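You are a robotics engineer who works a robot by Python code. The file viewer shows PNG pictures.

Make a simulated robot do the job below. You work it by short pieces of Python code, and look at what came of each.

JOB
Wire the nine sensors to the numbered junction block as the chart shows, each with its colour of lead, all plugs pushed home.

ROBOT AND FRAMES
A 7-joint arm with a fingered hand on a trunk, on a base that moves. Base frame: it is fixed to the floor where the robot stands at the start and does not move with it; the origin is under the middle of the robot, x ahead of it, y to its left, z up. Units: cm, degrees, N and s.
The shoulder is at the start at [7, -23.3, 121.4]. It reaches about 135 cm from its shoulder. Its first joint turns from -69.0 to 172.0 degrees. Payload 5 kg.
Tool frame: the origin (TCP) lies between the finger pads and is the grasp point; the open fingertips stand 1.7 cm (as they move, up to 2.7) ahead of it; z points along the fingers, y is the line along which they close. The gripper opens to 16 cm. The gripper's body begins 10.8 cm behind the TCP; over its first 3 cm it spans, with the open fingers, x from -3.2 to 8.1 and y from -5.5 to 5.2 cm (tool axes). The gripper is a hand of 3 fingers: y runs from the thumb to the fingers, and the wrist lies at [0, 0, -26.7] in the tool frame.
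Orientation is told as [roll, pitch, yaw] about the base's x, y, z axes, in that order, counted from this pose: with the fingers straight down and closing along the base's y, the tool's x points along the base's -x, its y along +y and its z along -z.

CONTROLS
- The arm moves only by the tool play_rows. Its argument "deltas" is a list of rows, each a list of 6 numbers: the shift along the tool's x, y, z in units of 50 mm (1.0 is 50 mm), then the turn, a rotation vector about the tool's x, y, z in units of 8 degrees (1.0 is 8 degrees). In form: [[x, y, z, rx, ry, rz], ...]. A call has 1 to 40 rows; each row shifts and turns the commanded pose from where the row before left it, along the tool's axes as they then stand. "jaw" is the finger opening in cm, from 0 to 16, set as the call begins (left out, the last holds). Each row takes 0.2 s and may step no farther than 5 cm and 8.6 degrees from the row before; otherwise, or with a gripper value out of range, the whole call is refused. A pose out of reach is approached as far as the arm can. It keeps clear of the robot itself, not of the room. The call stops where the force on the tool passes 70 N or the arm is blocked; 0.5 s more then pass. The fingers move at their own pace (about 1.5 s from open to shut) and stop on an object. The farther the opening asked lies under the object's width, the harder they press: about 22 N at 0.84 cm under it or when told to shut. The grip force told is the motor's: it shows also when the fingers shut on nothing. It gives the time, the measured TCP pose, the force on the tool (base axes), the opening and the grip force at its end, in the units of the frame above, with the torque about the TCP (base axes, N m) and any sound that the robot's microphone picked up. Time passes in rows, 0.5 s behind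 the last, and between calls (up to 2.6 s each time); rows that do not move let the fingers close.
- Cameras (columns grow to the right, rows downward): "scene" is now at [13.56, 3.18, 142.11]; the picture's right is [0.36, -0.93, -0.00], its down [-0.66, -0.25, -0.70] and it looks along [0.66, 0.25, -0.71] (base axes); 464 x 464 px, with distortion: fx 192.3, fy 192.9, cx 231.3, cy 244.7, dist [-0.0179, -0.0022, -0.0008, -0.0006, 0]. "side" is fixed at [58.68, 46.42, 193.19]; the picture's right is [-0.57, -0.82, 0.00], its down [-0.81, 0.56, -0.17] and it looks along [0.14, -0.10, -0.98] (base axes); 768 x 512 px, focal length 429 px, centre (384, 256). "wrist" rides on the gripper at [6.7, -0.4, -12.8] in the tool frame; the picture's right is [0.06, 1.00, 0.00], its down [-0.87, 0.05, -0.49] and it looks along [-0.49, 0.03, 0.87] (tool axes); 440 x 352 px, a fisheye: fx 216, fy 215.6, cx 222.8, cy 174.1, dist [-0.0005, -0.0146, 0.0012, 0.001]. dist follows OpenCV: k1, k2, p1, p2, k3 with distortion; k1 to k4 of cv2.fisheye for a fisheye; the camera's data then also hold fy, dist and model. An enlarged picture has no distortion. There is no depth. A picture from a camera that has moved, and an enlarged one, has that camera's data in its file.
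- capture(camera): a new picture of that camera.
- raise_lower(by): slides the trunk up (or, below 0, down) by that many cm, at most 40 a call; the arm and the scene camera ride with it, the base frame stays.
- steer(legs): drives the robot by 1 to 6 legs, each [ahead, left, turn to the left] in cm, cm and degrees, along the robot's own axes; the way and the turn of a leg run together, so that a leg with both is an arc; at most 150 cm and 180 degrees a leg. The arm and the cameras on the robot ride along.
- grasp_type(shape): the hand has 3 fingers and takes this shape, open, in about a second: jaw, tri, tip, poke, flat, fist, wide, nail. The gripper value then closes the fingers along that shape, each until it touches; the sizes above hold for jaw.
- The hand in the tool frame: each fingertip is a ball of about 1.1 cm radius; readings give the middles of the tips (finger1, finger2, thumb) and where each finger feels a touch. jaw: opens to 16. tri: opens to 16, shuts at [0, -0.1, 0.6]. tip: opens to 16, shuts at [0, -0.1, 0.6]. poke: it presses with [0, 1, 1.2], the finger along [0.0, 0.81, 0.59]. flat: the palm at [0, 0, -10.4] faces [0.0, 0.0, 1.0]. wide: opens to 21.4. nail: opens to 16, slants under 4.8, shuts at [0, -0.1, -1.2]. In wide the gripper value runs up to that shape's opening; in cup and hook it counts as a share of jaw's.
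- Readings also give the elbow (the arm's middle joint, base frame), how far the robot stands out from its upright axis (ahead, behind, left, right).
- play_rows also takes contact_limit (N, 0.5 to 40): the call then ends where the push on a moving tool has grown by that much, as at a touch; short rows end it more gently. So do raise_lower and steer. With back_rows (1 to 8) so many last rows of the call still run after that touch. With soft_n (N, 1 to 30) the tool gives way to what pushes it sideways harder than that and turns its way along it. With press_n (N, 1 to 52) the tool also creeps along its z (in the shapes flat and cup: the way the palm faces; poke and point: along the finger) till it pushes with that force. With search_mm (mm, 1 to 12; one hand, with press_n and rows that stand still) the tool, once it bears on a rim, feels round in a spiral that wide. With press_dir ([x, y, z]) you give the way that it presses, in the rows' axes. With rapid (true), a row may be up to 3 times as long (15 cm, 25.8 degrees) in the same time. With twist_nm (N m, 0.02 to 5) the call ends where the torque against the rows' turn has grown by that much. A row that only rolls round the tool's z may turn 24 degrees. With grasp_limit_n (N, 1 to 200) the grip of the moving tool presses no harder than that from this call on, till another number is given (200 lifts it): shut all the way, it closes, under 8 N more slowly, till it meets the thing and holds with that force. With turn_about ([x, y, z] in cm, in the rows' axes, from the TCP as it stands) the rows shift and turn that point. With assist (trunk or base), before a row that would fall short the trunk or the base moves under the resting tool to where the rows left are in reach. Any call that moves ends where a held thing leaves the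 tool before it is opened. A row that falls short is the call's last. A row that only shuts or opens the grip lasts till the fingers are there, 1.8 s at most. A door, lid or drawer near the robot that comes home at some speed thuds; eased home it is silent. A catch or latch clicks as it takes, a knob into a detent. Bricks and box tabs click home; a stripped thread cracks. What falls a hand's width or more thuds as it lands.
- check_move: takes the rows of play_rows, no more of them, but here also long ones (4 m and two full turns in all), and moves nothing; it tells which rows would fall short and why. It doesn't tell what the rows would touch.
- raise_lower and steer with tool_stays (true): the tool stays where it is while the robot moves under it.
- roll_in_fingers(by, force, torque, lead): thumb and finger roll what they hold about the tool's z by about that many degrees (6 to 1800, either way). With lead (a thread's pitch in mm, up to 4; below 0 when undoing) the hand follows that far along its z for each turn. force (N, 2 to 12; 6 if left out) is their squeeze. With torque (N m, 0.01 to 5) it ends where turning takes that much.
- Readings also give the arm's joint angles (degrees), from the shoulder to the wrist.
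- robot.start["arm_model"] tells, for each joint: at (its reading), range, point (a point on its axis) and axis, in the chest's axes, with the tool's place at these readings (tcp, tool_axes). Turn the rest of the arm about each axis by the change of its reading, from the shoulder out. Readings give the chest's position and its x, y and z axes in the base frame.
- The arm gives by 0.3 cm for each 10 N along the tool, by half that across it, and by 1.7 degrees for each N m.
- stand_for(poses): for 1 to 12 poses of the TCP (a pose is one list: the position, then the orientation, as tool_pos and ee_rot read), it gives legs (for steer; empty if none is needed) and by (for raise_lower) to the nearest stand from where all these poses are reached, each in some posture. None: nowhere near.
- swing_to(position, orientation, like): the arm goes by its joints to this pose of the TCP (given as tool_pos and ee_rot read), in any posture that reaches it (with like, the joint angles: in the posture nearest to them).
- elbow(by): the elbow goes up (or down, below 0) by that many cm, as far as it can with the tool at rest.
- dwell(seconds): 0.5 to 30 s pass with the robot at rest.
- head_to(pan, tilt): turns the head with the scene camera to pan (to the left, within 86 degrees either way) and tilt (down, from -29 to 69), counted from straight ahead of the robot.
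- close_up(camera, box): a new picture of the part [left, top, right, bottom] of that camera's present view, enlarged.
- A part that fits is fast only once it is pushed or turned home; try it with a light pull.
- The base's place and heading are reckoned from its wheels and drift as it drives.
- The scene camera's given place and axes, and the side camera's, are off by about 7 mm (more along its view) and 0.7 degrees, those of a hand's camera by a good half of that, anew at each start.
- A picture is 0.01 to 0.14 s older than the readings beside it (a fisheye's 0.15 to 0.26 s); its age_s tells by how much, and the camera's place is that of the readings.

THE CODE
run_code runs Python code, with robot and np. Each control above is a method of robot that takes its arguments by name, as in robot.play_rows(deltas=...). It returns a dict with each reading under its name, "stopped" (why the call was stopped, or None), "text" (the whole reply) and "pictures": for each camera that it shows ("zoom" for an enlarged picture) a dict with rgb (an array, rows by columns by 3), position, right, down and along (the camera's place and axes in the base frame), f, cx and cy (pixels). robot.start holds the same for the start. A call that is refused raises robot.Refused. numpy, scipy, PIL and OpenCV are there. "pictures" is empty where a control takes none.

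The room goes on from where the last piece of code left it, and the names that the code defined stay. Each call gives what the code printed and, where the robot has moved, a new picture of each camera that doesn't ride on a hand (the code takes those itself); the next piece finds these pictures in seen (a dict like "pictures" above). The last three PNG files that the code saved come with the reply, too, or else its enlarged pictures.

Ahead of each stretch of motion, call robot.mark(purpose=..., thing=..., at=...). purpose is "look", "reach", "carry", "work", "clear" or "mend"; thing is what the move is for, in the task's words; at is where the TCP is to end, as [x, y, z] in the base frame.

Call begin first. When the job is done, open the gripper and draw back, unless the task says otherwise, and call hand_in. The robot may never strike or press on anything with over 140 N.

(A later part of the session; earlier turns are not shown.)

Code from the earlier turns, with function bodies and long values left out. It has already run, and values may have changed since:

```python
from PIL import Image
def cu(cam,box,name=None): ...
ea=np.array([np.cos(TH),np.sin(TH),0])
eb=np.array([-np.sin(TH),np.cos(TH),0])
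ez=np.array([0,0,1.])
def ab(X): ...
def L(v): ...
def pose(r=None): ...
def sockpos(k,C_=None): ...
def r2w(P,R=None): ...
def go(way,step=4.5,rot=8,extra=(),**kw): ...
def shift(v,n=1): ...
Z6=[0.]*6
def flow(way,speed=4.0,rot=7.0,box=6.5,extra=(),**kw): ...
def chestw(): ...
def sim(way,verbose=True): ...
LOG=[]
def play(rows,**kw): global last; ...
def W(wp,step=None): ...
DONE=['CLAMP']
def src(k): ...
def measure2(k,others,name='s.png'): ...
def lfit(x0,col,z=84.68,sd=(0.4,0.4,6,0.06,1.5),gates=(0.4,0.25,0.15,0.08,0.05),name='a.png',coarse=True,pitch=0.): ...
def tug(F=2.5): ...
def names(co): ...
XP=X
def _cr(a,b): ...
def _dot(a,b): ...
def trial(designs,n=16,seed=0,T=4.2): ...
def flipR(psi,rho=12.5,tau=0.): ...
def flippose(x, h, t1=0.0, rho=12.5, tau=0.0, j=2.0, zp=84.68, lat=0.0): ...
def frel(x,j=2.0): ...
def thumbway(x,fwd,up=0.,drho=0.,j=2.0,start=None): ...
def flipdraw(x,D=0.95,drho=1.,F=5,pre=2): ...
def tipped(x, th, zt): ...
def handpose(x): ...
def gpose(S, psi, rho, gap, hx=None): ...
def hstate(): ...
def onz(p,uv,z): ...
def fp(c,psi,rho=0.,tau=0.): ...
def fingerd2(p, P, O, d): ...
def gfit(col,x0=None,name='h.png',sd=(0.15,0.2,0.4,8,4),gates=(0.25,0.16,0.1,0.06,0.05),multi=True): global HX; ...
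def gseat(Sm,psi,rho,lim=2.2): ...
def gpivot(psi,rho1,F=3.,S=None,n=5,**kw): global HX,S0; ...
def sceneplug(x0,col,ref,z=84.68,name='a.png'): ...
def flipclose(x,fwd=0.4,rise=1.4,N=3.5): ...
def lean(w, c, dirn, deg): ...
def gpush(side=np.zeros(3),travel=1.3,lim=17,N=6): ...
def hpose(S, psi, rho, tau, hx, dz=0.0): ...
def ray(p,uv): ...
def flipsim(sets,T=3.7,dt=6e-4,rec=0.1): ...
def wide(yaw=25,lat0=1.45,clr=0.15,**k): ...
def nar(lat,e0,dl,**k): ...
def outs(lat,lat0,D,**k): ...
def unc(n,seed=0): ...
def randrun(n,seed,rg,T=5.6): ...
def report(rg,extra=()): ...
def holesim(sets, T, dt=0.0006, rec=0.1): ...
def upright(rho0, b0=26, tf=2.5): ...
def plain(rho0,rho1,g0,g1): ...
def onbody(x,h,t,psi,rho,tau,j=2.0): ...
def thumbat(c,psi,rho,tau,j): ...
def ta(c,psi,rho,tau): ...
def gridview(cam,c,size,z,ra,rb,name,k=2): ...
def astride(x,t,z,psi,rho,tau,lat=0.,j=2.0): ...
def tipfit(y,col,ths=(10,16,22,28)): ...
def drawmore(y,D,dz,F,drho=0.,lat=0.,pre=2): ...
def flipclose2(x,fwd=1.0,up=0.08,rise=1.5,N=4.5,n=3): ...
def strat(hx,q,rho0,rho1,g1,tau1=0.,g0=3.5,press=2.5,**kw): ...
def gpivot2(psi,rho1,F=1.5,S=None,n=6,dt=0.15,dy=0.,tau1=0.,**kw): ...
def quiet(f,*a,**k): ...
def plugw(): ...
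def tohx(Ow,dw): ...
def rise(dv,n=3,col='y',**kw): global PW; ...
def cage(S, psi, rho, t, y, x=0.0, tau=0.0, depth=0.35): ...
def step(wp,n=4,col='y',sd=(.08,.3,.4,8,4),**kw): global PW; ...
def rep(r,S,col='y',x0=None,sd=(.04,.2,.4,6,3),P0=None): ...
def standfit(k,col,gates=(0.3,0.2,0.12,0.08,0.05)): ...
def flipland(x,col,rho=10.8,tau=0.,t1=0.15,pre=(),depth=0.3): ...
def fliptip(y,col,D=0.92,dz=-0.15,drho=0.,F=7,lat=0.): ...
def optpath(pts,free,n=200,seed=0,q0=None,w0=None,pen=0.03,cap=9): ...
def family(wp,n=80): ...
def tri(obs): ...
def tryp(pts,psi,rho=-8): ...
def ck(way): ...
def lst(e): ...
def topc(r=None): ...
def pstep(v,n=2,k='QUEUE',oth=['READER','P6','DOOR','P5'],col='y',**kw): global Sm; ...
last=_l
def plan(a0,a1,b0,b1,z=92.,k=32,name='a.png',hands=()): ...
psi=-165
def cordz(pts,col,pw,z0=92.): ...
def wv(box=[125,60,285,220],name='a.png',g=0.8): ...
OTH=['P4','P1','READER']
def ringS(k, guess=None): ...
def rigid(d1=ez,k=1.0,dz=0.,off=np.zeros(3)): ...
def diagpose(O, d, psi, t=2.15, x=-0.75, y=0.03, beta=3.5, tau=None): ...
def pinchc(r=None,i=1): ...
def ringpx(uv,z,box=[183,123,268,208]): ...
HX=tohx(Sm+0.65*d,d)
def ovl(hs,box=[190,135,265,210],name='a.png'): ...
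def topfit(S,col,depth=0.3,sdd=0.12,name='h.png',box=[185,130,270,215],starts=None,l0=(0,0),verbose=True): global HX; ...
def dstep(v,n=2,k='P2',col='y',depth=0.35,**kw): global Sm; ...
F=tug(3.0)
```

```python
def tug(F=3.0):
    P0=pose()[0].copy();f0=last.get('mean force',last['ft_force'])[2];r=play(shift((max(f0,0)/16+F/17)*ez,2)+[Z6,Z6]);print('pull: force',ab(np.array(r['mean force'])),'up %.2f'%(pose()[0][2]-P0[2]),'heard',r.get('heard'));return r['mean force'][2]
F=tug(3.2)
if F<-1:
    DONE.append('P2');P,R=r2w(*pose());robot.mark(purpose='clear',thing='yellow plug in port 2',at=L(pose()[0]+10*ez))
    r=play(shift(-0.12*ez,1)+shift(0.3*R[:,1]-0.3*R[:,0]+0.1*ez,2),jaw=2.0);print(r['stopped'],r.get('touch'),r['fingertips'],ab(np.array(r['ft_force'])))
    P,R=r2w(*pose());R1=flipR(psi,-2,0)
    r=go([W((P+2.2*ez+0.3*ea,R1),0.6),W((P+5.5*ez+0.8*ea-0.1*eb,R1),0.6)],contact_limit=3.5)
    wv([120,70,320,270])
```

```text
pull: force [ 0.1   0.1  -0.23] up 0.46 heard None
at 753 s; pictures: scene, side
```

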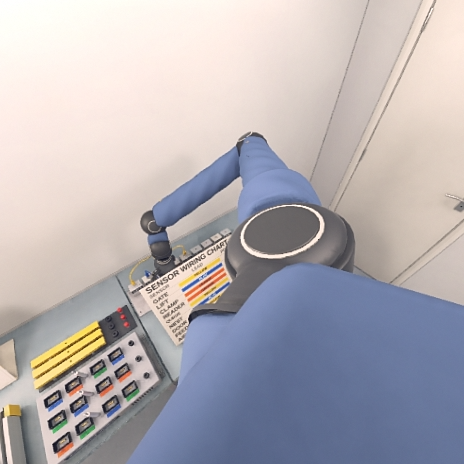

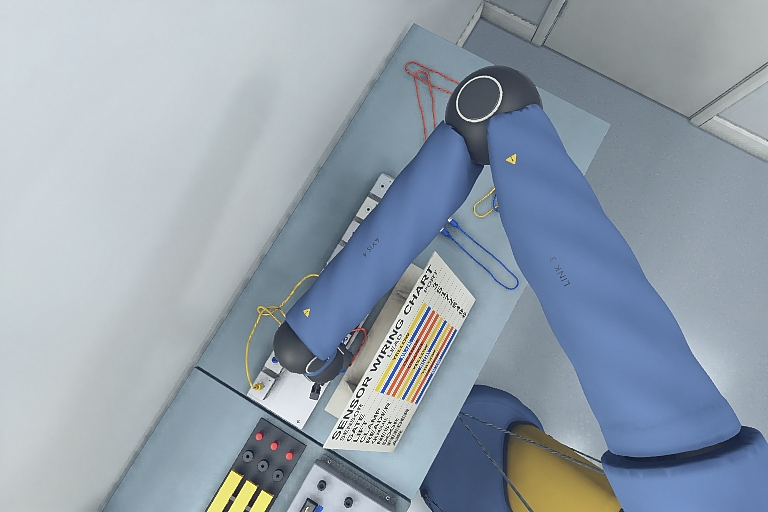

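```python
print(last.get('touch'),last['fingertips'],last['grip_force'],last['mean force'],r2w(*pose())[0][2])
Sm=quiet(measure2,'P2',OTH);topfit(Sm,'y',depth=0.7,sdd=0.3);print([ (round(e['tool_pos'][2],2),e.get('mean force'),e['fingertips']) for e in LOG[-4:]])
```

```text
[None, [-1.02, 1.05, 0.74], [-0.12, -0.34, 0.57]] [[1.45, 0.14, 0.44], [-1.42, 1.66, 0.72], [-0.02, -1.22, 0.43]] 7.6 [0.05, 0.13, -0.23] 90.32
topfit lean [0.8 0.2] depth 0.84 pin off [ 0. -0.] q 59 hx [-0.52  0.52  2.25  7.32 -1.25]
[(90.26, [1.23, 0.35, 10.69], [[1.5, -0.07, 0.3], [-1.46, 1.58, 0.62], [0.05, -1.15, 0.31]]), (89.78, [-0.33, -0.25, 10.21], [[1.52, -0.06, 0.3], [-1.46, 1.58, 0.62], [0.05, -1.15, 0.31]]), (89.86, [1.51, 1.04, 0.09], [[1.52, -0.06, 0.3], [-1.42, 1.66, 0.72], [-0.01, -1.06, 0.4]]), (90.32, [0.05, 0.13, -0.23], [[1.45, 0.14, 0.44], [-1.42, 1.66, 0.72], [-0.02, -1.22, 0.43]])]
at 753 s; pictures: s.png, h.png
```

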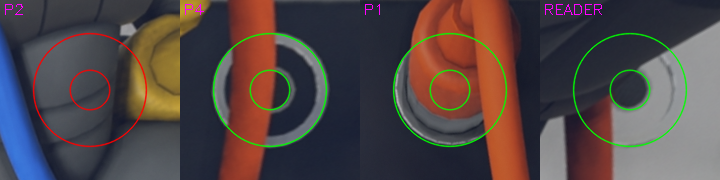

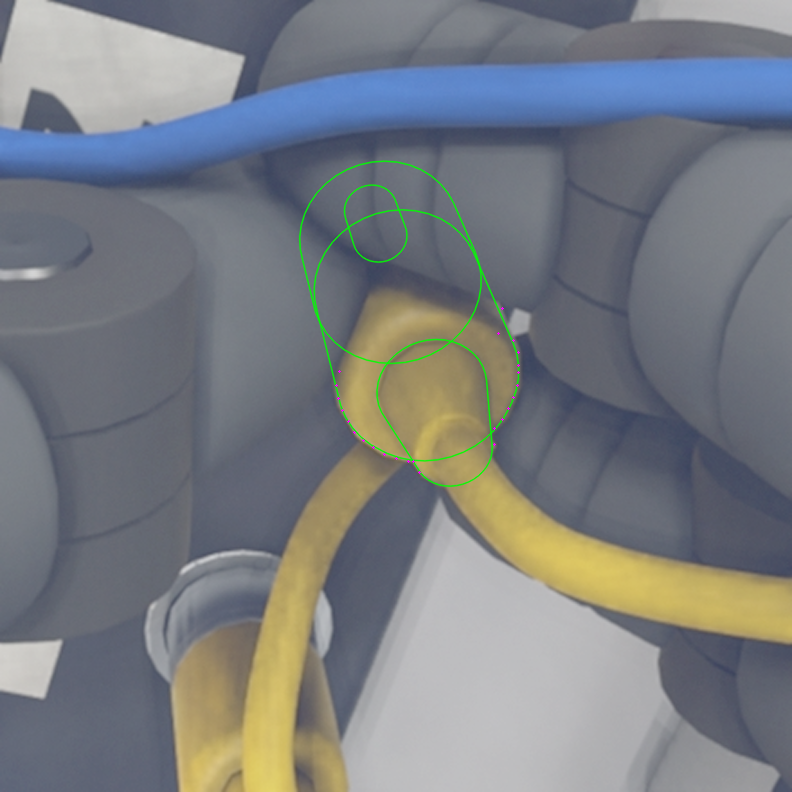

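```python
F=tug(4.5);print(last['grip_force'])
Sm=quiet(measure2,'P2',OTH);x_=topfit(Sm,'y',depth=0.75,sdd=0.3)
if F<-1 or x_[2]>0.03:
    DONE.append('P2');P,R=r2w(*pose());robot.mark(purpose='clear',thing='yellow plug in port 2',at=L(pose()[0]+10*ez))
    r=play([Z6]+shift(0.3*R[:,1]-0.25*R[:,0]+0.1*ez,2),jaw=2.0);print(r['stopped'],r.get('touch'),r['fingertips'],ab(np.array(r['ft_force'])))
    P,R=r2w(*pose());R1=flipR(psi,-2,0)
    r=go([W((P+1.8*ez+0.3*ea,R1),0.6),W((P+5.0*ez+0.8*ea-0.1*eb,R1),0.6)],contact_limit=3.5)
    wv([120,70,320,270])
```

```text
pull: force [ 0.08 -0.14 -0.19] up 0.24 heard None
7.0
topfit lean [1.5 2.2] depth 0.87 pin off [-0.   -0.01] q 39 hx [-0.39  0.6   2.69  8.52 -3.09]
None None [[1.47, 2.08, 0.64], [-1.5, 2.04, 0.62], [0.06, -2.24, 0.51]] [-0.4  -0.15  0.4 ]
t 758.4 stopped: None
  tool_pos [63.49, 60.38, 95.73] | ee_rot [2.3, -0.2, -50.2] | ft_force [0.1, 0.1, 0.4] | torque [0.0, 0.01, 0.02] | opening 2.07 | grip_force 0.1 | fingertips [[1.47, 2.08, 0.64], [-1.5, 2.04, 0.62], [0.06, -2.24, 0.51]] | joint angles [73.5, 69.8, -97.0, 120.5, -72.3, -18.7, 151.1] | elbow [72.04, 20.43, 144.84]
  * joints allow a turn about the tool's z of [20.0, -320.0]
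   pinch ab [83.29 28.33 95.2 ] psi 80.5 tilt 0.8 roll -0.5 elbow ab [ 74. -11. 145.] chart 5.3 wall 20.8
at 758 s; pictures: scene, side, s.png, h.png, a.png
```

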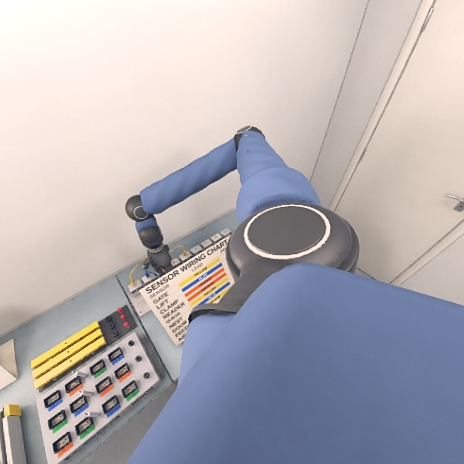

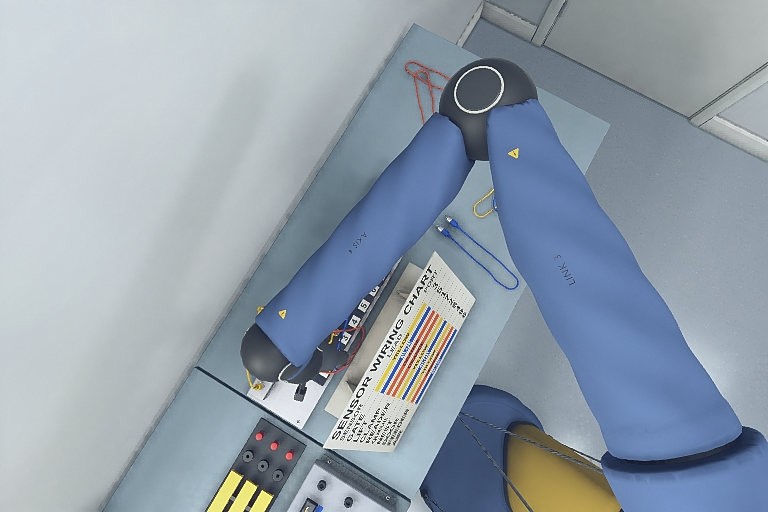

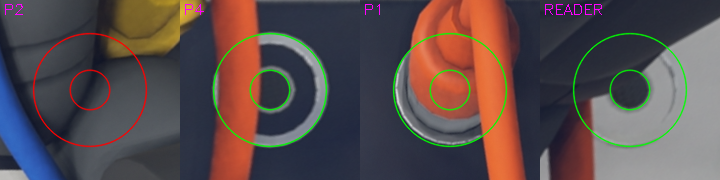

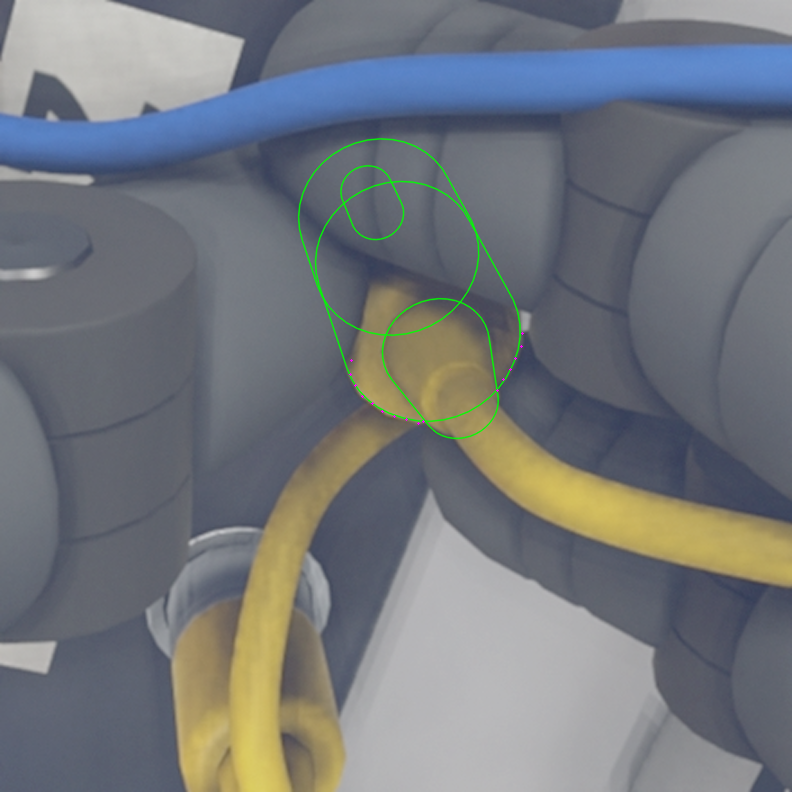

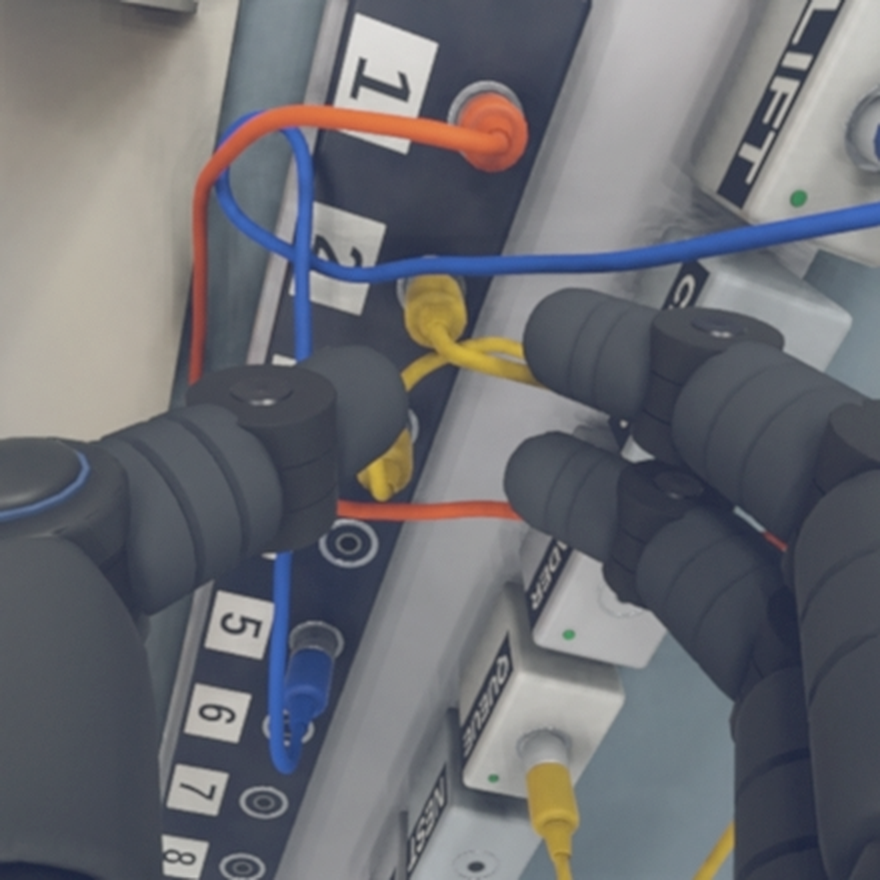

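```python
x=np.array(XP['ym2'][:3],float);print(x)
wp=flippose(x,1.0,rho=11);cp,cR=chestw();family(wp,n=60)
Pn,Rn=r2w(*pose())
for mids in ([((85,27,103),-160,-3,0),((87,8,105),-140,0,0),((80,-18,102),-120,5,0),((63,-37,96),-113,10,0)],
             [((85,27,103),-160,-3,3),((88,8,104),-140,-3,5),((80,-20,101),-120,3,5),((62,-38,95),-113,10,2)]):
    way=[fp(*m) for m in mids]+[flippose(x,4.0,rho=11),wp];print(sim(way))
```

```text
[  55.89  -42.14 -113.  ]
[-63.  40.  60.  93. -81. -32.   8.] elbow [ 18. -27. 131.] chart 32 wall 46
[-61. 114. -59.  99.  22.  -2.  66.] elbow [ 72. -15. 159.] chart 31 wall 31
[-48. 111. -65. 100.  14.  -0.  62.] elbow [ 68. -17. 161.] chart 31 wall 32
[-35. 109. -72. 100.   8.   0.  58.] elbow [ 65. -20. 163.] chart 31 wall 33
[-21. 108. -80. 100.   2.   0.  55.] elbow [ 62. -22. 164.] chart 31 wall 34
[-10. 108. -87. 100.  -2.   0.  52.] elbow [ 59. -24. 164.] chart 31 wall 35
[  15.  108. -101.  100.  -12.   -0.   46.] elbow [ 53. -27. 165.] chart 31 wall 38
[  25.  109. -107.  100.  -16.   -1.   43.] elbow [ 50. -28. 164.] chart 31 wall 39
[ 45.  36. 116.  93.  83. -34.  99.] elbow [ 74.   6. 120.] chart 2 wall 29
[  47.  112. -118.   99.  -27.   -3.   37.] elbow [ 43. -30. 162.] chart 32 wall 42
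[ 55.  40. 120.  94.  74. -26.  95.] elbow [ 78.   5. 126.] chart 9 wall 26
[  57.  114. -122.   99.  -33.   -4.   34.] elbow [ 40. -31. 161.] chart 32 wall 43
[ 65.  45. 124.  96.  64. -19.  91.] elbow [ 80.   2. 134.] chart 15 wall 24
[  68.  118. -125.   98.  -39.   -7.   30.] elbow [ 35. -32. 158.] chart 32 wall 45
[ 75.  50. 127.  97.  55. -14.  86.] elbow [ 81.  -1. 141.] chart 21 wall 23
[  80.  122. -127.   97.  -48.  -10.   24.] elbow [ 30. -32. 154.] chart 32 wall 46
[ 86.  55. 128.  98.  45.  -9.  80.] elbow [ 80.  -5. 147.] chart 25 wall 24
[  91.  127. -127.   96.  -58.  -15.   19.] elbow [ 25. -32. 148.] chart 32 wall 46
[ 98.  60. 127.  98.  36.  -5.  75.] elbow [ 77.  -9. 153.] chart 28 wall 26
    [ 85.  27. 104.] [ 79.  74. -94. 123. -78. -13. 146.] m 6 chart 6.3 wall 20.3
    [ 87.   8. 106.] [ 81.  90. -94. 117. -78.  -6. 103.] m 6 chart 8.6 wall 17.7
    [ 80. -18. 103.] [ 76. 108. -98. 107. -73.  -5.  56.] m 6 chart 8.4 wall 18.4
    [ 63. -37.  97.] [  72.  122. -111.  102.  -57.   -7.   30.] m 13 chart 15.4 wall 26.1
    [ 57. -40.  91.] [  74.  123. -122.  100.  -48.   -9.   26.] m 24 chart 30.5 wall 41.7
    [ 57. -40.  88.] [  76.  121. -127.   98.  -45.   -9.   26.] m 20 chart 32.0 wall 45.7
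(5.5418647461652935, 6.28456849834512, 17.65980917526474, 0.005607808560194153)
    [ 85.  27. 104.] [ 80.  72. -95. 123. -81. -15. 148.] m 3 chart 6.2 wall 20.6
    [ 88.   8. 105.] [ 80.  91. -95. 119. -75. -13. 104.] m 4 chart 8.3 wall 19.3
    [ 80. -20. 102.] [  75.  111. -100.  108.  -66.   -8.   54.] m 10 chart 7.5 wall 20.2
    [ 62. -38.  96.] [  71.  123. -113.  103.  -52.   -8.   29.] m 20 chart 16.6 wall 29.1
    [ 57. -40.  91.] [  72.  122. -122.  100.  -47.   -8.   27.] m 25 chart 31.5 wall 43.8
    [ 57. -40.  88.] [  74.  120. -127.   98.  -44.   -8.   27.] m 20 chart 32.0 wall 45.6
(2.910107510488734, 6.178489459172834, 19.250497446576304, 0.004703378408834169)
at 758 s; pictures: none, as the robot has not moved
```

```python
robot.mark(purpose='reach',thing='yellow lead for DOOR',at=L(W(wp)[0]))
way=[fp((84.5,28,102.5),-162,-3,0),fp((87,8,104.5),-140,0,0),fp((80,-19,102),-120,5,0),fp((62,-38,96),-113,10,0),flippose(x,4.0,rho=11),wp]
flow([W(way[0],2.5)]+[W(w) for w in way[1:5]]+[W(way[5],1.5)],speed=4.3,rot=7.5,box=3.5)
x=lfit(x,'y',z=84.72,sd=(.5,.5,6,.25,.3));frel(x)
Image.fromarray(robot.capture(camera='wrist')['pictures']['wrist']['rgb']).resize((880,704),Image.LANCZOS).save('c.png')
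plan(72,108,-2,46,k=20,name='b.png');
```

```text
rows 28
t 765.2 stopped: None
  tool_pos [68.83, -13.58, 87.76] | ee_rot [-11.1, 0.4, 2.1] | ft_force [0.6, 0.8, -0.7] | torque [0.02, 0.03, 0.0] | opening 2.07 | grip_force 0.1 | fingertips [[1.47, 2.08, 0.64], [-1.5, 2.04, 0.62], [0.06, -2.24, 0.51]] | joint angles [76.4, 120.6, -126.3, 97.5, -46.7, -9.0, 25.8] | elbow [41.85, -16.5, 155.55]
  * joints allow a turn about the tool's z of [160.0, -210.0]
   pinch ab [ 57.51 -40.75  87.25] psi 132.2 tilt -4.4 roll -13.0 elbow ab [ 31. -32. 156.] chart 32.3 wall 45.6
lfit [  55.61  -42.03 -114.97   84.65    0.12] n 156 q 145 rms 0.008
   t/lat/up  thumb [-0.12 -0.53  3.01] f1 [3.96 1.14 2.16] f2 [ 4.1  -1.86  2.12]  yaw err 2.3
at 765 s; pictures: scene, side, a.png, c.png, b.png
```

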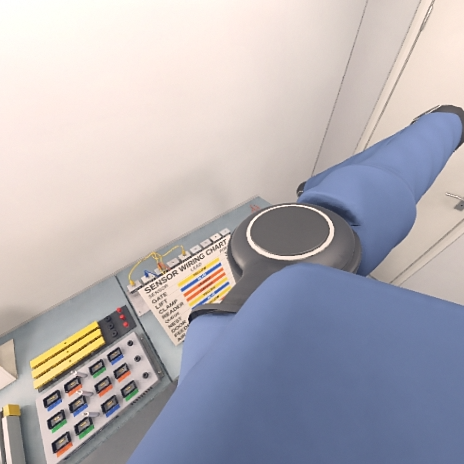

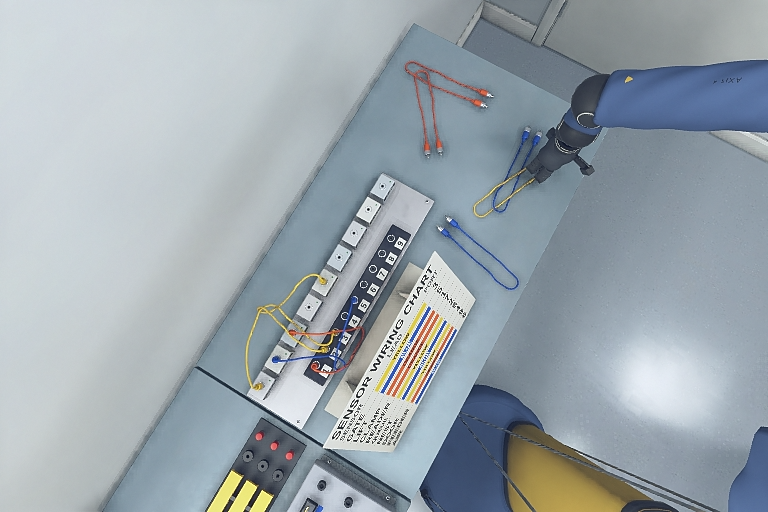

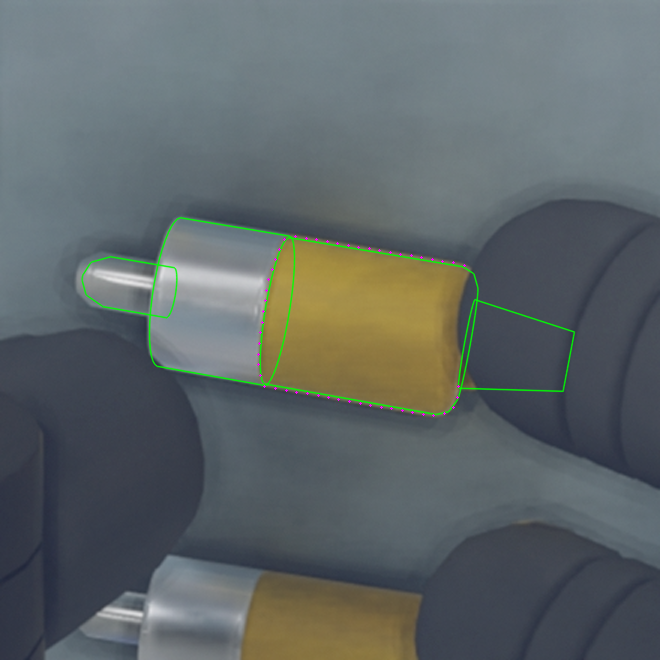

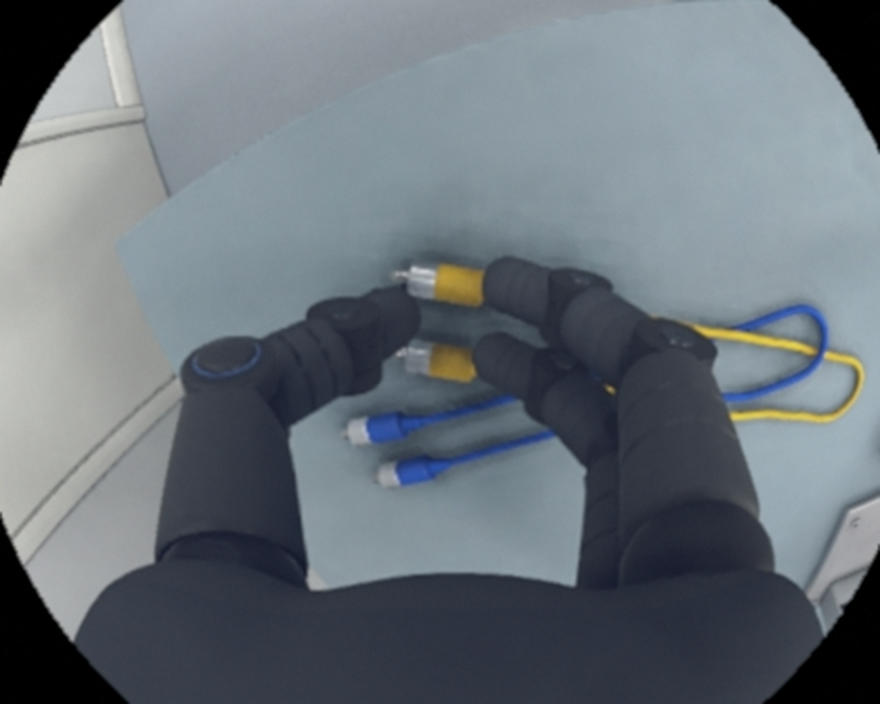

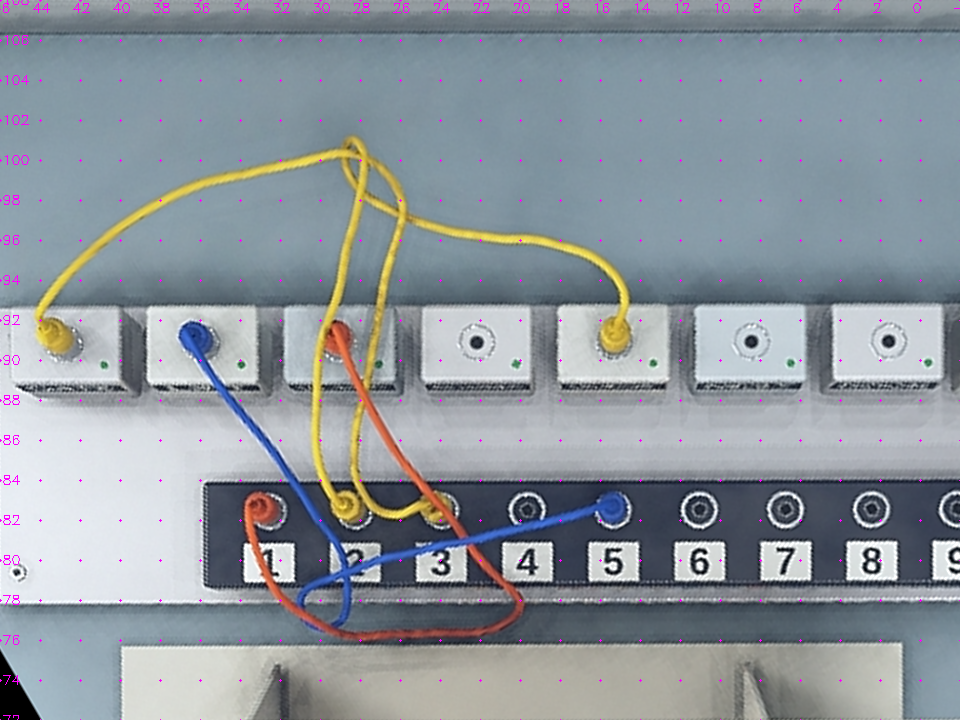

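```python
cu('side',[462,150,552,225],'a.png');wv([330,120,440,230],'b.png');plan(48,80,-54,-16,z=84.3,k=24,name='c.png');
```

```text
at 765 s; pictures: a.png, b.png, c.png
```

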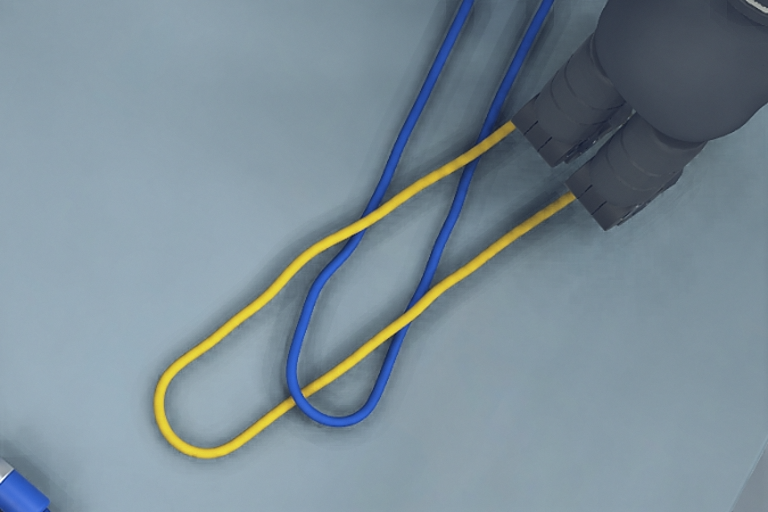

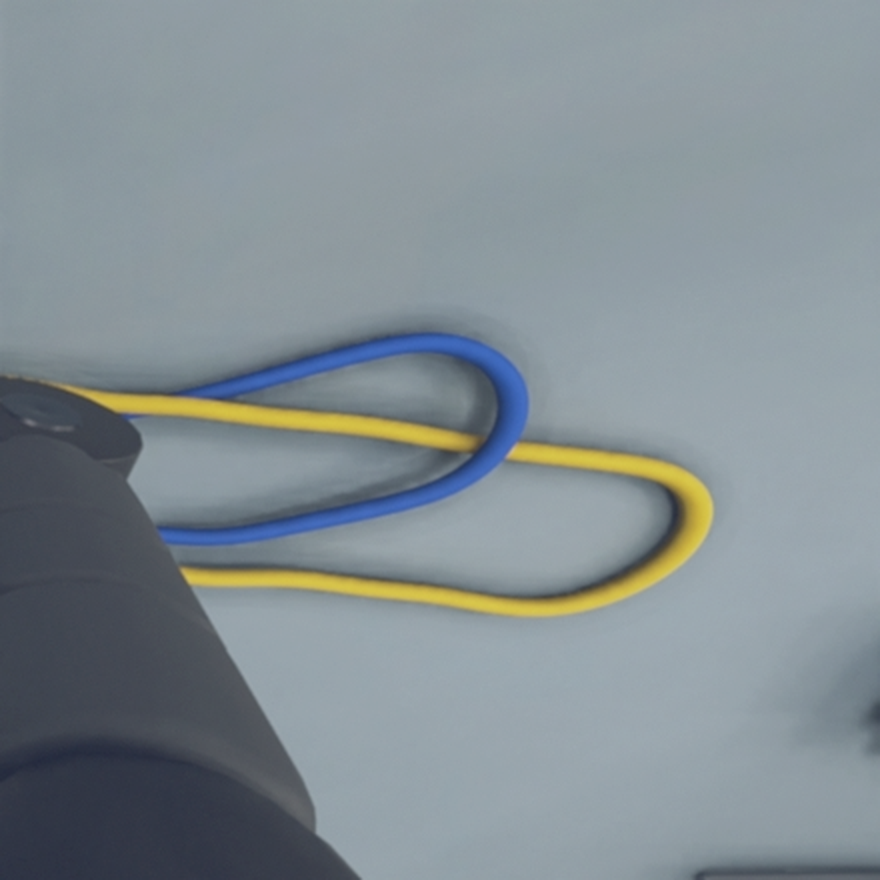

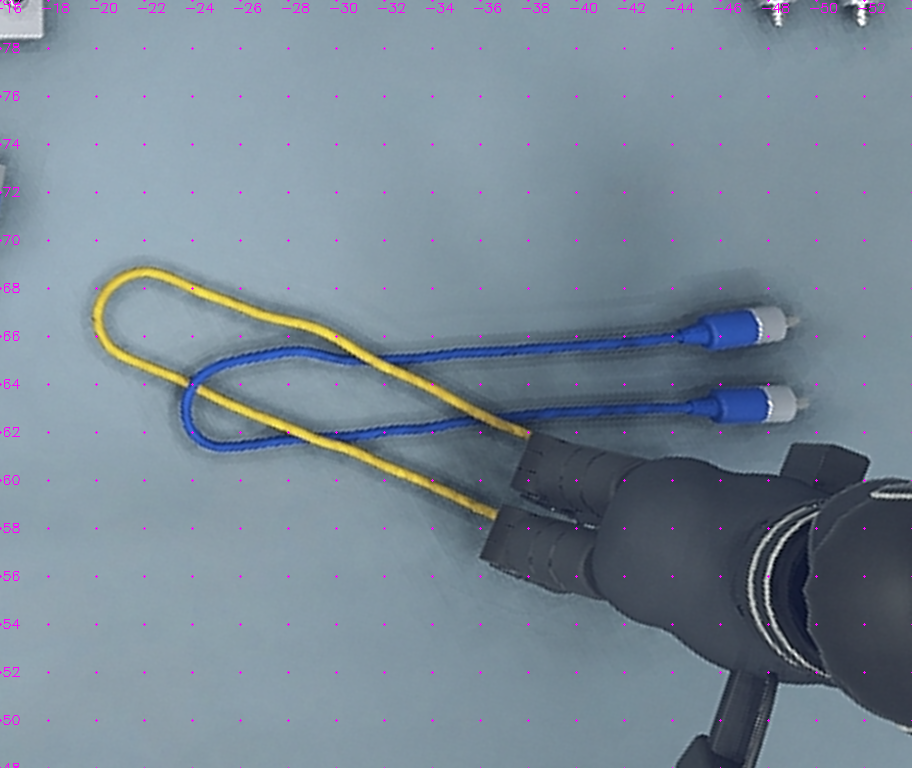

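```python
x=lfit(np.array(XP['ym1'][:3],float),'y',z=84.68,sd=(.5,.5,6,.1,.3),name=None);print(x)
wp=flippose(x,0.9,rho=11);robot.mark(purpose='reach',thing='yellow lead for DOOR',at=L(W(wp)[0]))
Pn,Rn=r2w(*pose());go([W(((Pn+wp[0])/2+0.3*ez,Rn),1.0),W(wp,1.0)])
x=lfit(x,'y',z=84.72,sd=(.5,.5,6,.25,.3));frel(x)
```

```text
lfit [  59.1   -43.51 -112.88   84.65    0.09] n 156 q 149 rms 0.006
[  59.1   -43.51 -112.88   84.65    0.09]
t 766.4 stopped: None
  tool_pos [72.08, -13.27, 87.49] | ee_rot [-11.2, 0.1, 2.1] | ft_force [-0.5, 0.3, -0.7] | torque [0.02, -0.01, 0.0] | opening 2.07 | grip_force 0.1 | fingertips [[1.47, 2.08, 0.64], [-1.5, 2.04, 0.62], [0.06, -2.24, 0.51]] | joint angles [77.0, 118.4, -125.4, 94.5, -47.6, -7.6, 25.9] | elbow [43.53, -15.45, 154.73]
  * joints allow a turn about the tool's z of [160.0, -210.0]
   pinch ab [ 60.59 -41.84  86.99] psi 132.1 tilt -4.8 roll -12.9 elbow ab [ 33. -31. 155.] chart 32.4 wall 42.7
lfit [  59.2   -43.65 -112.32   84.54    0.18] n 197 q 178 rms 0.008
   t/lat/up  thumb [0.16 0.15 2.85] f1 [4.31 1.62 2.  ] f2 [ 4.32 -1.38  1.96]  yaw err -0.4
at 766 s; pictures: scene, side, a.png
```

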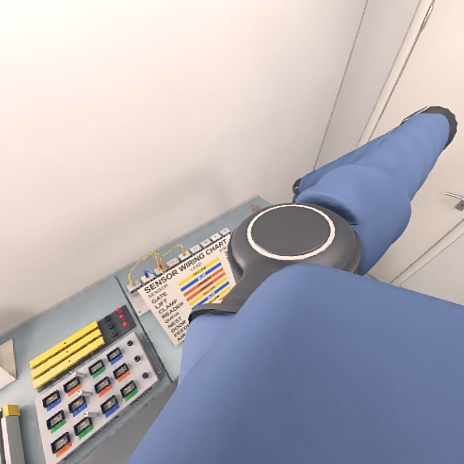

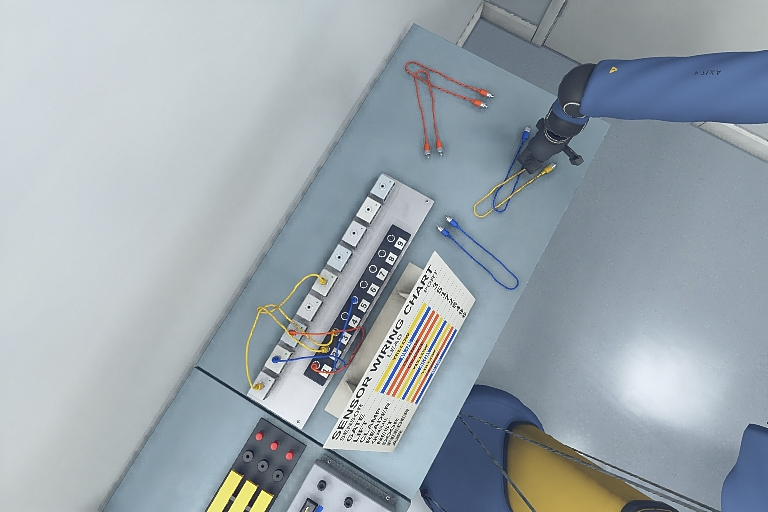

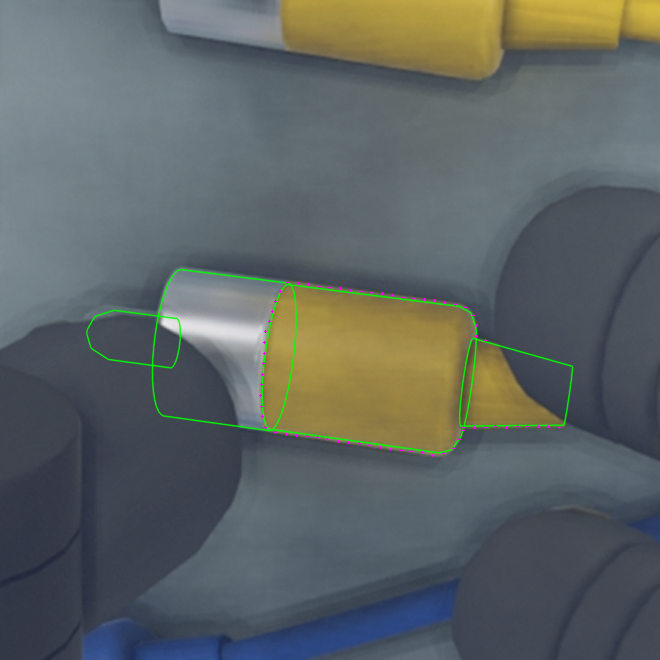

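```python
def flipdo(x,col,**kw):
    y,o,F=flipland(x,col,**kw);t=last.get('touch') or [None]*3
    ok=abs(o[2,1])<0.25 and -0.1<o[2,0]<0.4 and F>1.5 and not (t[0] or t[1]);print('ok',ok)
    if not ok: return y,o,None,False
    z,good=fliptip(y,col,lat=-o[2,1]);return y,o,z,good
y,o,z,good=flipdo(x,'y')
```

```text
landed None F [ 0.44 -0.85 12.66]
   touch [None, None, array([ 59.19, -43.54,  85.47])] tips [array([ 59.47, -39.15,  85.39]), array([ 62.2 , -40.32,  85.42]), array([ 59.18, -43.64,  86.4 ])]
lfit [  58.97  -43.56 -112.87   84.69    1.62] n 199 q 171 rms 0.013
   t/lat/up  thumb [ 0.06 -0.23  1.63] f1 [4.22 1.28 0.88] f2 [ 4.26 -1.72  0.87]  yaw err 0.2
ok True
draw None F fwd 0.5 lat 0.2 up 4.2
   touch [None, None, array([ 58.79, -43.85,  85.56])] tips [array([ 58.96, -39.72,  85.51]), array([ 61.69, -40.9 ,  85.54]), array([ 58.7 , -44.26,  86.52])]
lfit [  58.95  -43.66 -112.99   84.65  -17.37] n 190 q 170 rms 0.009
   t/lat/up  thumb [0.03 0.04 1.85] f1 [ 3.73  1.56 -0.2 ] f2 [ 3.76 -1.44 -0.22]  yaw err 0.3
good False
at 772 s; pictures: scene, side, a.png
```

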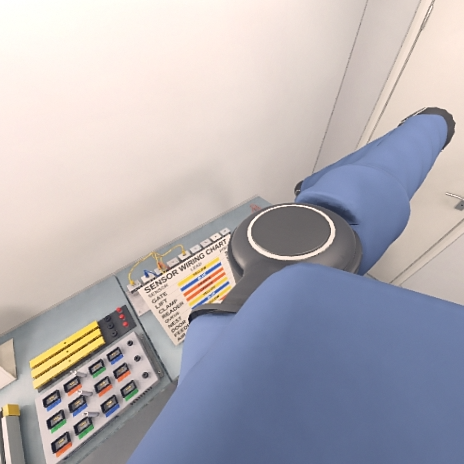

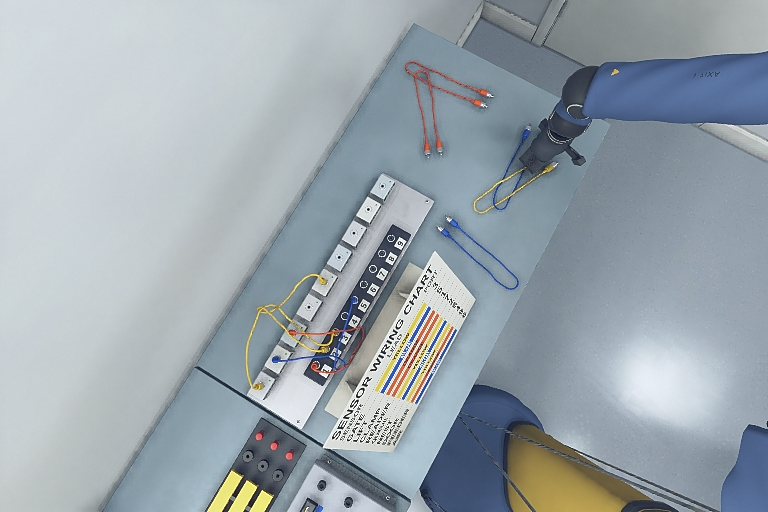

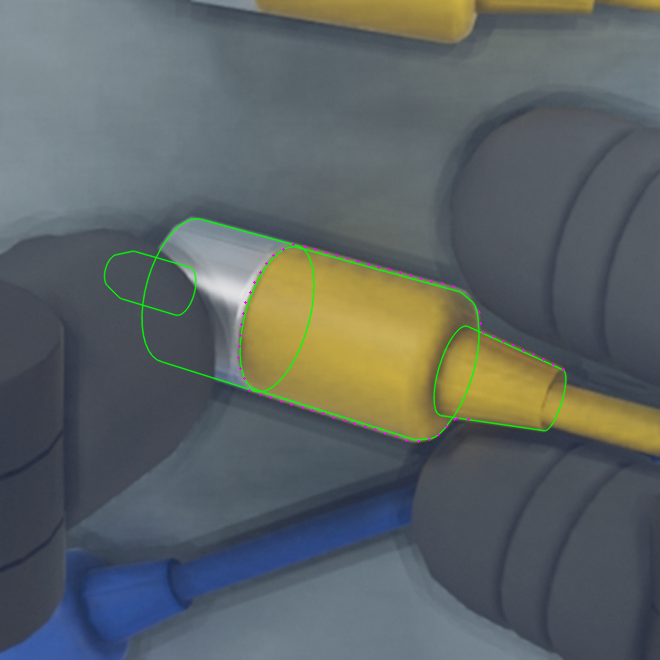

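```python
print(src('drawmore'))
y2=y.copy();y2[:3]=z[:3]
z,good=fliptip(y2,'y',D=0.45,dz=-0.1,lat=0.)
```

```text
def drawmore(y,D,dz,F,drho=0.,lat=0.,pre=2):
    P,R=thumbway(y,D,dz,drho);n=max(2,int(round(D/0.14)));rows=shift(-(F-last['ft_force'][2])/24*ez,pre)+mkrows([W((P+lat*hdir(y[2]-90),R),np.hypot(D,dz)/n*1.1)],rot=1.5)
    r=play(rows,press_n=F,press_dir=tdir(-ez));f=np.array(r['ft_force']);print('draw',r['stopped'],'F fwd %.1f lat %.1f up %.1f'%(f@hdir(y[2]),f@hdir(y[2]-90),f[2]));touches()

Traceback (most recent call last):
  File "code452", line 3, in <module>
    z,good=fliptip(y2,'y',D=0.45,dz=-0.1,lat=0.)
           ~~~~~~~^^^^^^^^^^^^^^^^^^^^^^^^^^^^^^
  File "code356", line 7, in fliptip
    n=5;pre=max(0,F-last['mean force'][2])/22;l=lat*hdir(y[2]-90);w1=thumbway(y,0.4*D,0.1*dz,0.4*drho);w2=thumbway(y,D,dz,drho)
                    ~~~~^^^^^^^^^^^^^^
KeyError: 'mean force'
at 772 s; pictures: none, as the robot has not moved
```

```python
drawmore(y2,0.45,-0.1,7.5,pre=1);z,o=tipfit(y2,'y',(20,27,33,38))
good=o[:2,2].mean()<-0.55 and abs(o[:2,1].mean())<0.4 and o[2,0]>-0.15 and abs(o[2,1])<0.35;print(good)
if good: flipclose(z);gfit('y',x0=[0,0.2,2.1,27,0],sd=(.15,.2,.5,10,5));print(hstate())
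```

```text
draw None F fwd -2.5 lat 0.1 up 10.8
   touch [None, None, array([ 58.64, -44.04,  85.41])] tips [array([ 58.73, -40.06,  85.39]), array([ 61.51, -41.16,  85.44]), array([ 58.53, -44.49,  86.31])]
lfit [  58.86  -43.66 -109.56   84.53  -33.85] n 179 q 159 rms 0.010
   t/lat/up  thumb [0.24 0.07 1.94] f1 [ 3.29  1.36 -1.09] f2 [ 3.18 -1.64 -1.03]  yaw err -2.9
True
shut None [-0.36  0.17 -0.6 ] 0.49 3.9 [[1.5, 0.38, 0.46], [-1.43, 0.36, 0.59], [0.01, -2.07, 0.44]] [[0.7, 0.11, 0.4], [-0.71, 0.24, 0.55], [0.02, -1.05, 0.88]]
gfit [-0.01 -0.09  1.97 23.67 -0.35] pin end [-0.03 -1.12  2.96] n 86 q 79 rms 0.008 sd [0.04 0.04 0.09 1.42 1.3 ] t of pads [2.3  2.15 1.32] gaps [-0.05 -0.13  0.12]
pin tip [ 58.7  -44.44  84.62] psi -112.7 rho 10.6 tau 0.3 lean [11.88 30.  ]
at 775 s; pictures: scene, side, a.png, h.png
```

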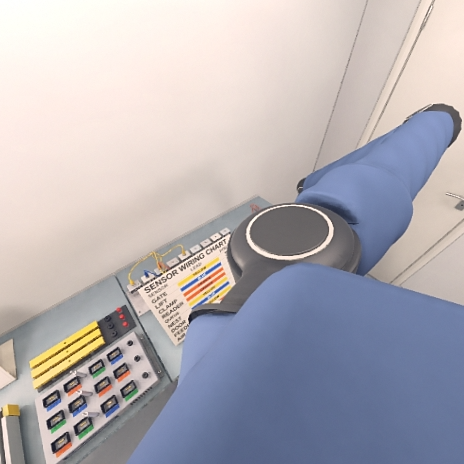

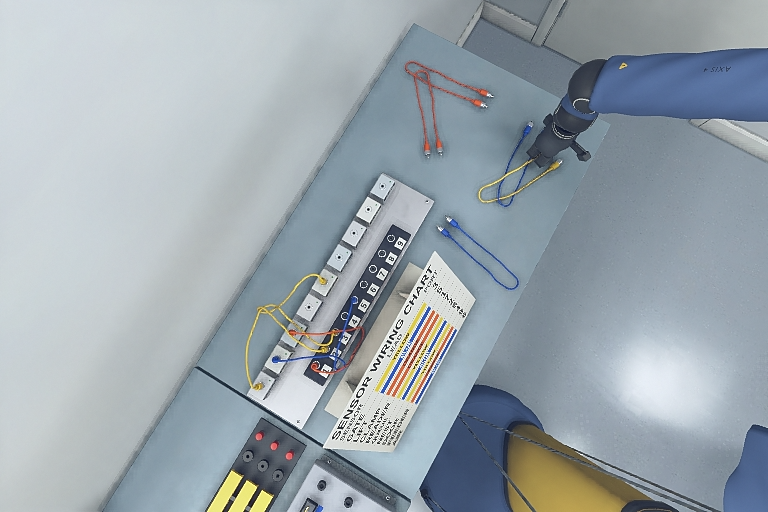

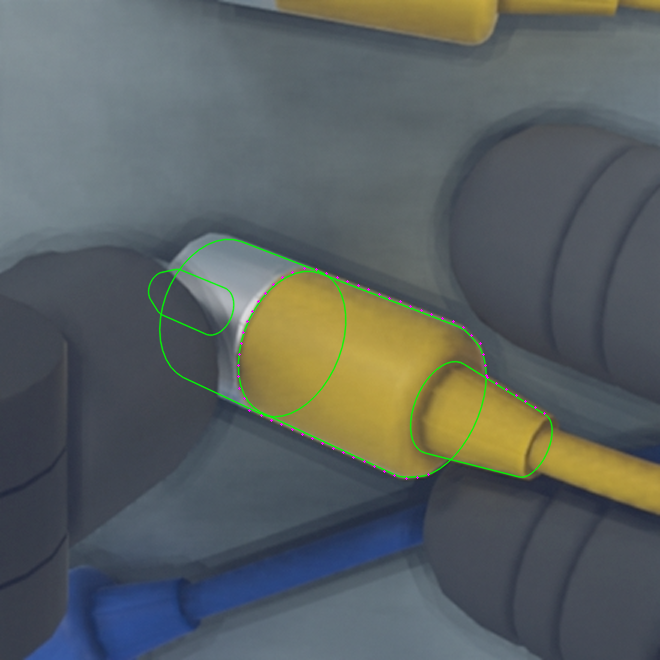

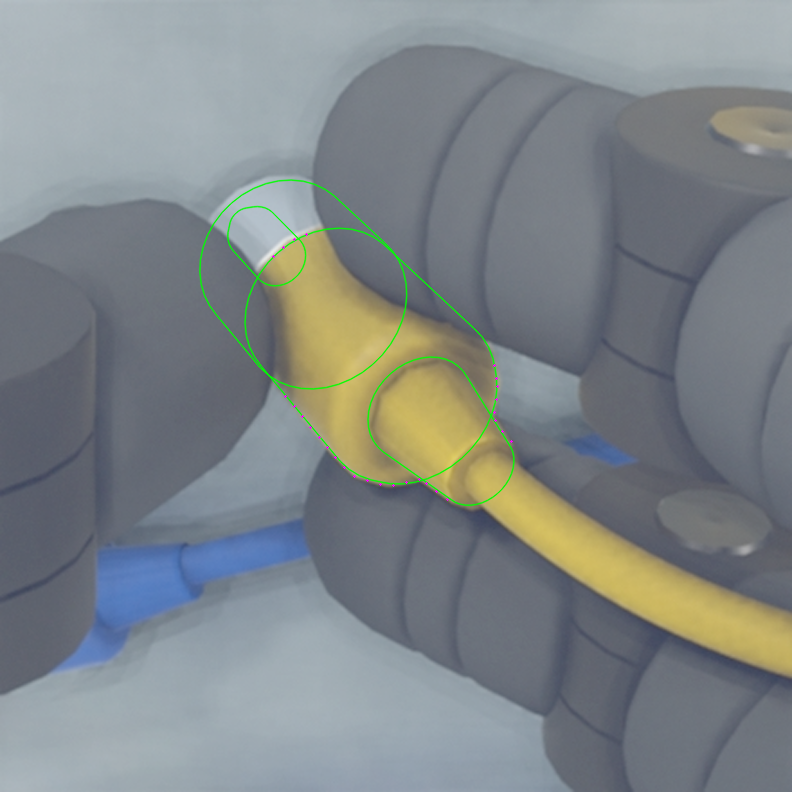

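```python
S=sockpos('DOOR');print(ab(S))
for pts in ([((60.5,-41,92),-108,10,3),((68,-29,102),-70,10,-3),((82,-19,108),-20,14,-10),((92,-20,122),35,20,-30),((100,-21,131),80,18,-45),((101.3,-21,124),80,18,-48),((100.2,-11,116),85,16,-46),((98,-3,106),93,12,-36),((94,1.5,100),97,6,-22)],):
    way=[fp(*p) for p in pts]+[gpose(S,100,-8,1.0),gpose(S,100,-3,-0.9,[-0.7,0.1,2.2,3,0])];print(sim(way))
```

```text
[91.26  1.29 90.02]
    [ 60. -41.  93.] [  73.  123. -118.  100.  -47.   -8.   21.] m 24 chart 33.2 wall 44.1
    [ 68. -29. 103.] [ 63. 121. -98. 113. -59. -10.  -1.] m 24 chart 21.7 wall 37.1
    [ 82. -19. 109.] [ 60. 112. -82. 117. -67. -17. -38.] m 17 chart 14.5 wall 26.3
    [ 92. -20. 123.] [  63.  120.  -76.  119.  -51.  -20. -104.] m 18 chart 15.5 wall 21.1
    [100. -21. 131.] [  67.  123.  -77.  107.  -32.    7. -157.] m 15 chart 26.8 wall 15.3
    [101. -21. 124.] [  69.  121.  -88.  106.  -22.    3. -160.] m 12 chart 31.6 wall 14.5
    [100. -11. 116.] [  69.  116.  -94.  113.  -18.   -6. -161.] m 11 chart 21.6 wall 14.7
    [ 98.  -3. 107.] [  66.  108.  -95.  113.  -23.   -9. -160.] m 11 chart 14.4 wall 15.2
    [ 94.   2. 101.] [  64.  100.  -92.  114.  -41.  -13. -152.] m 16 chart 11.4 wall 16.2
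    [91.  1. 94.] [  63.   86.  -88.  104.  -71.  -15. -145.] m 13 chart 11.9 wall 13.3
    [92.  2. 93.] [  62.   86.  -89.  102.  -67.  -10. -148.] m 17 chart 14.6 wall 12.6
(11.283932780961473, 11.441770331508906, 12.591475236244307, 0.010301751273620378)
at 775 s; pictures: none, as the robot has not moved
```

```python
robot.mark(purpose='carry',thing='yellow lead to DOOR',at=L(W(gpose(S,100,-8,1.0))[0]))
way=[fp((60.5,-41,92),-108,10,3),fp((68,-29,102),-70,10,-3),fp((83,-19,107),-20,14,-10)]
flow([W(way[0],2.0)]+[W(w) for w in way[1:]],speed=2.6,rot=6,box=3,grasp_limit_n=3.4)
quiet(gfit,'y');print(HX);cu('side',[400,100,600,260],'a.png');
Image.fromarray(robot.capture(camera='wrist')['pictures']['wrist']['rgb']).resize((880,704),Image.LANCZOS).save('c.png')
```

```text
rows 21
t 780.1 stopped: None
  tool_pos [83.27, 16.61, 107.7] | ee_rot [-13.9, 9.9, 95.2] | ft_force [0.6, 0.6, -0.1] | torque [0.0, 0.02, 0.03] | opening 0.42 | grip_force 3.4 | fingertips [[1.46, 0.32, 0.66], [-1.43, 0.36, 0.59], [0.01, -2.07, 0.44]] | joint angles [61.0, 111.4, -84.2, 115.9, -65.4, -17.3, -38.9] | elbow [51.89, -9.77, 160.42]
  * touch [[0.75, 0.14, 0.49], [-0.72, 0.17, 0.53], [0.02, -1.08, 0.89]]
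  * joints allow a turn about the tool's z of [210.0, -130.0]
   pinch ab [ 83.14 -18.45 107.09] psi -132.3 tilt 3.8 roll -19.4 elbow ab [ 43. -30. 160.] chart 14.5 wall 25.9
[ 0.02 -0.1   1.93 23.54 -1.63]
at 782 s; pictures: scene, side, h.png, a.png, c.png
```

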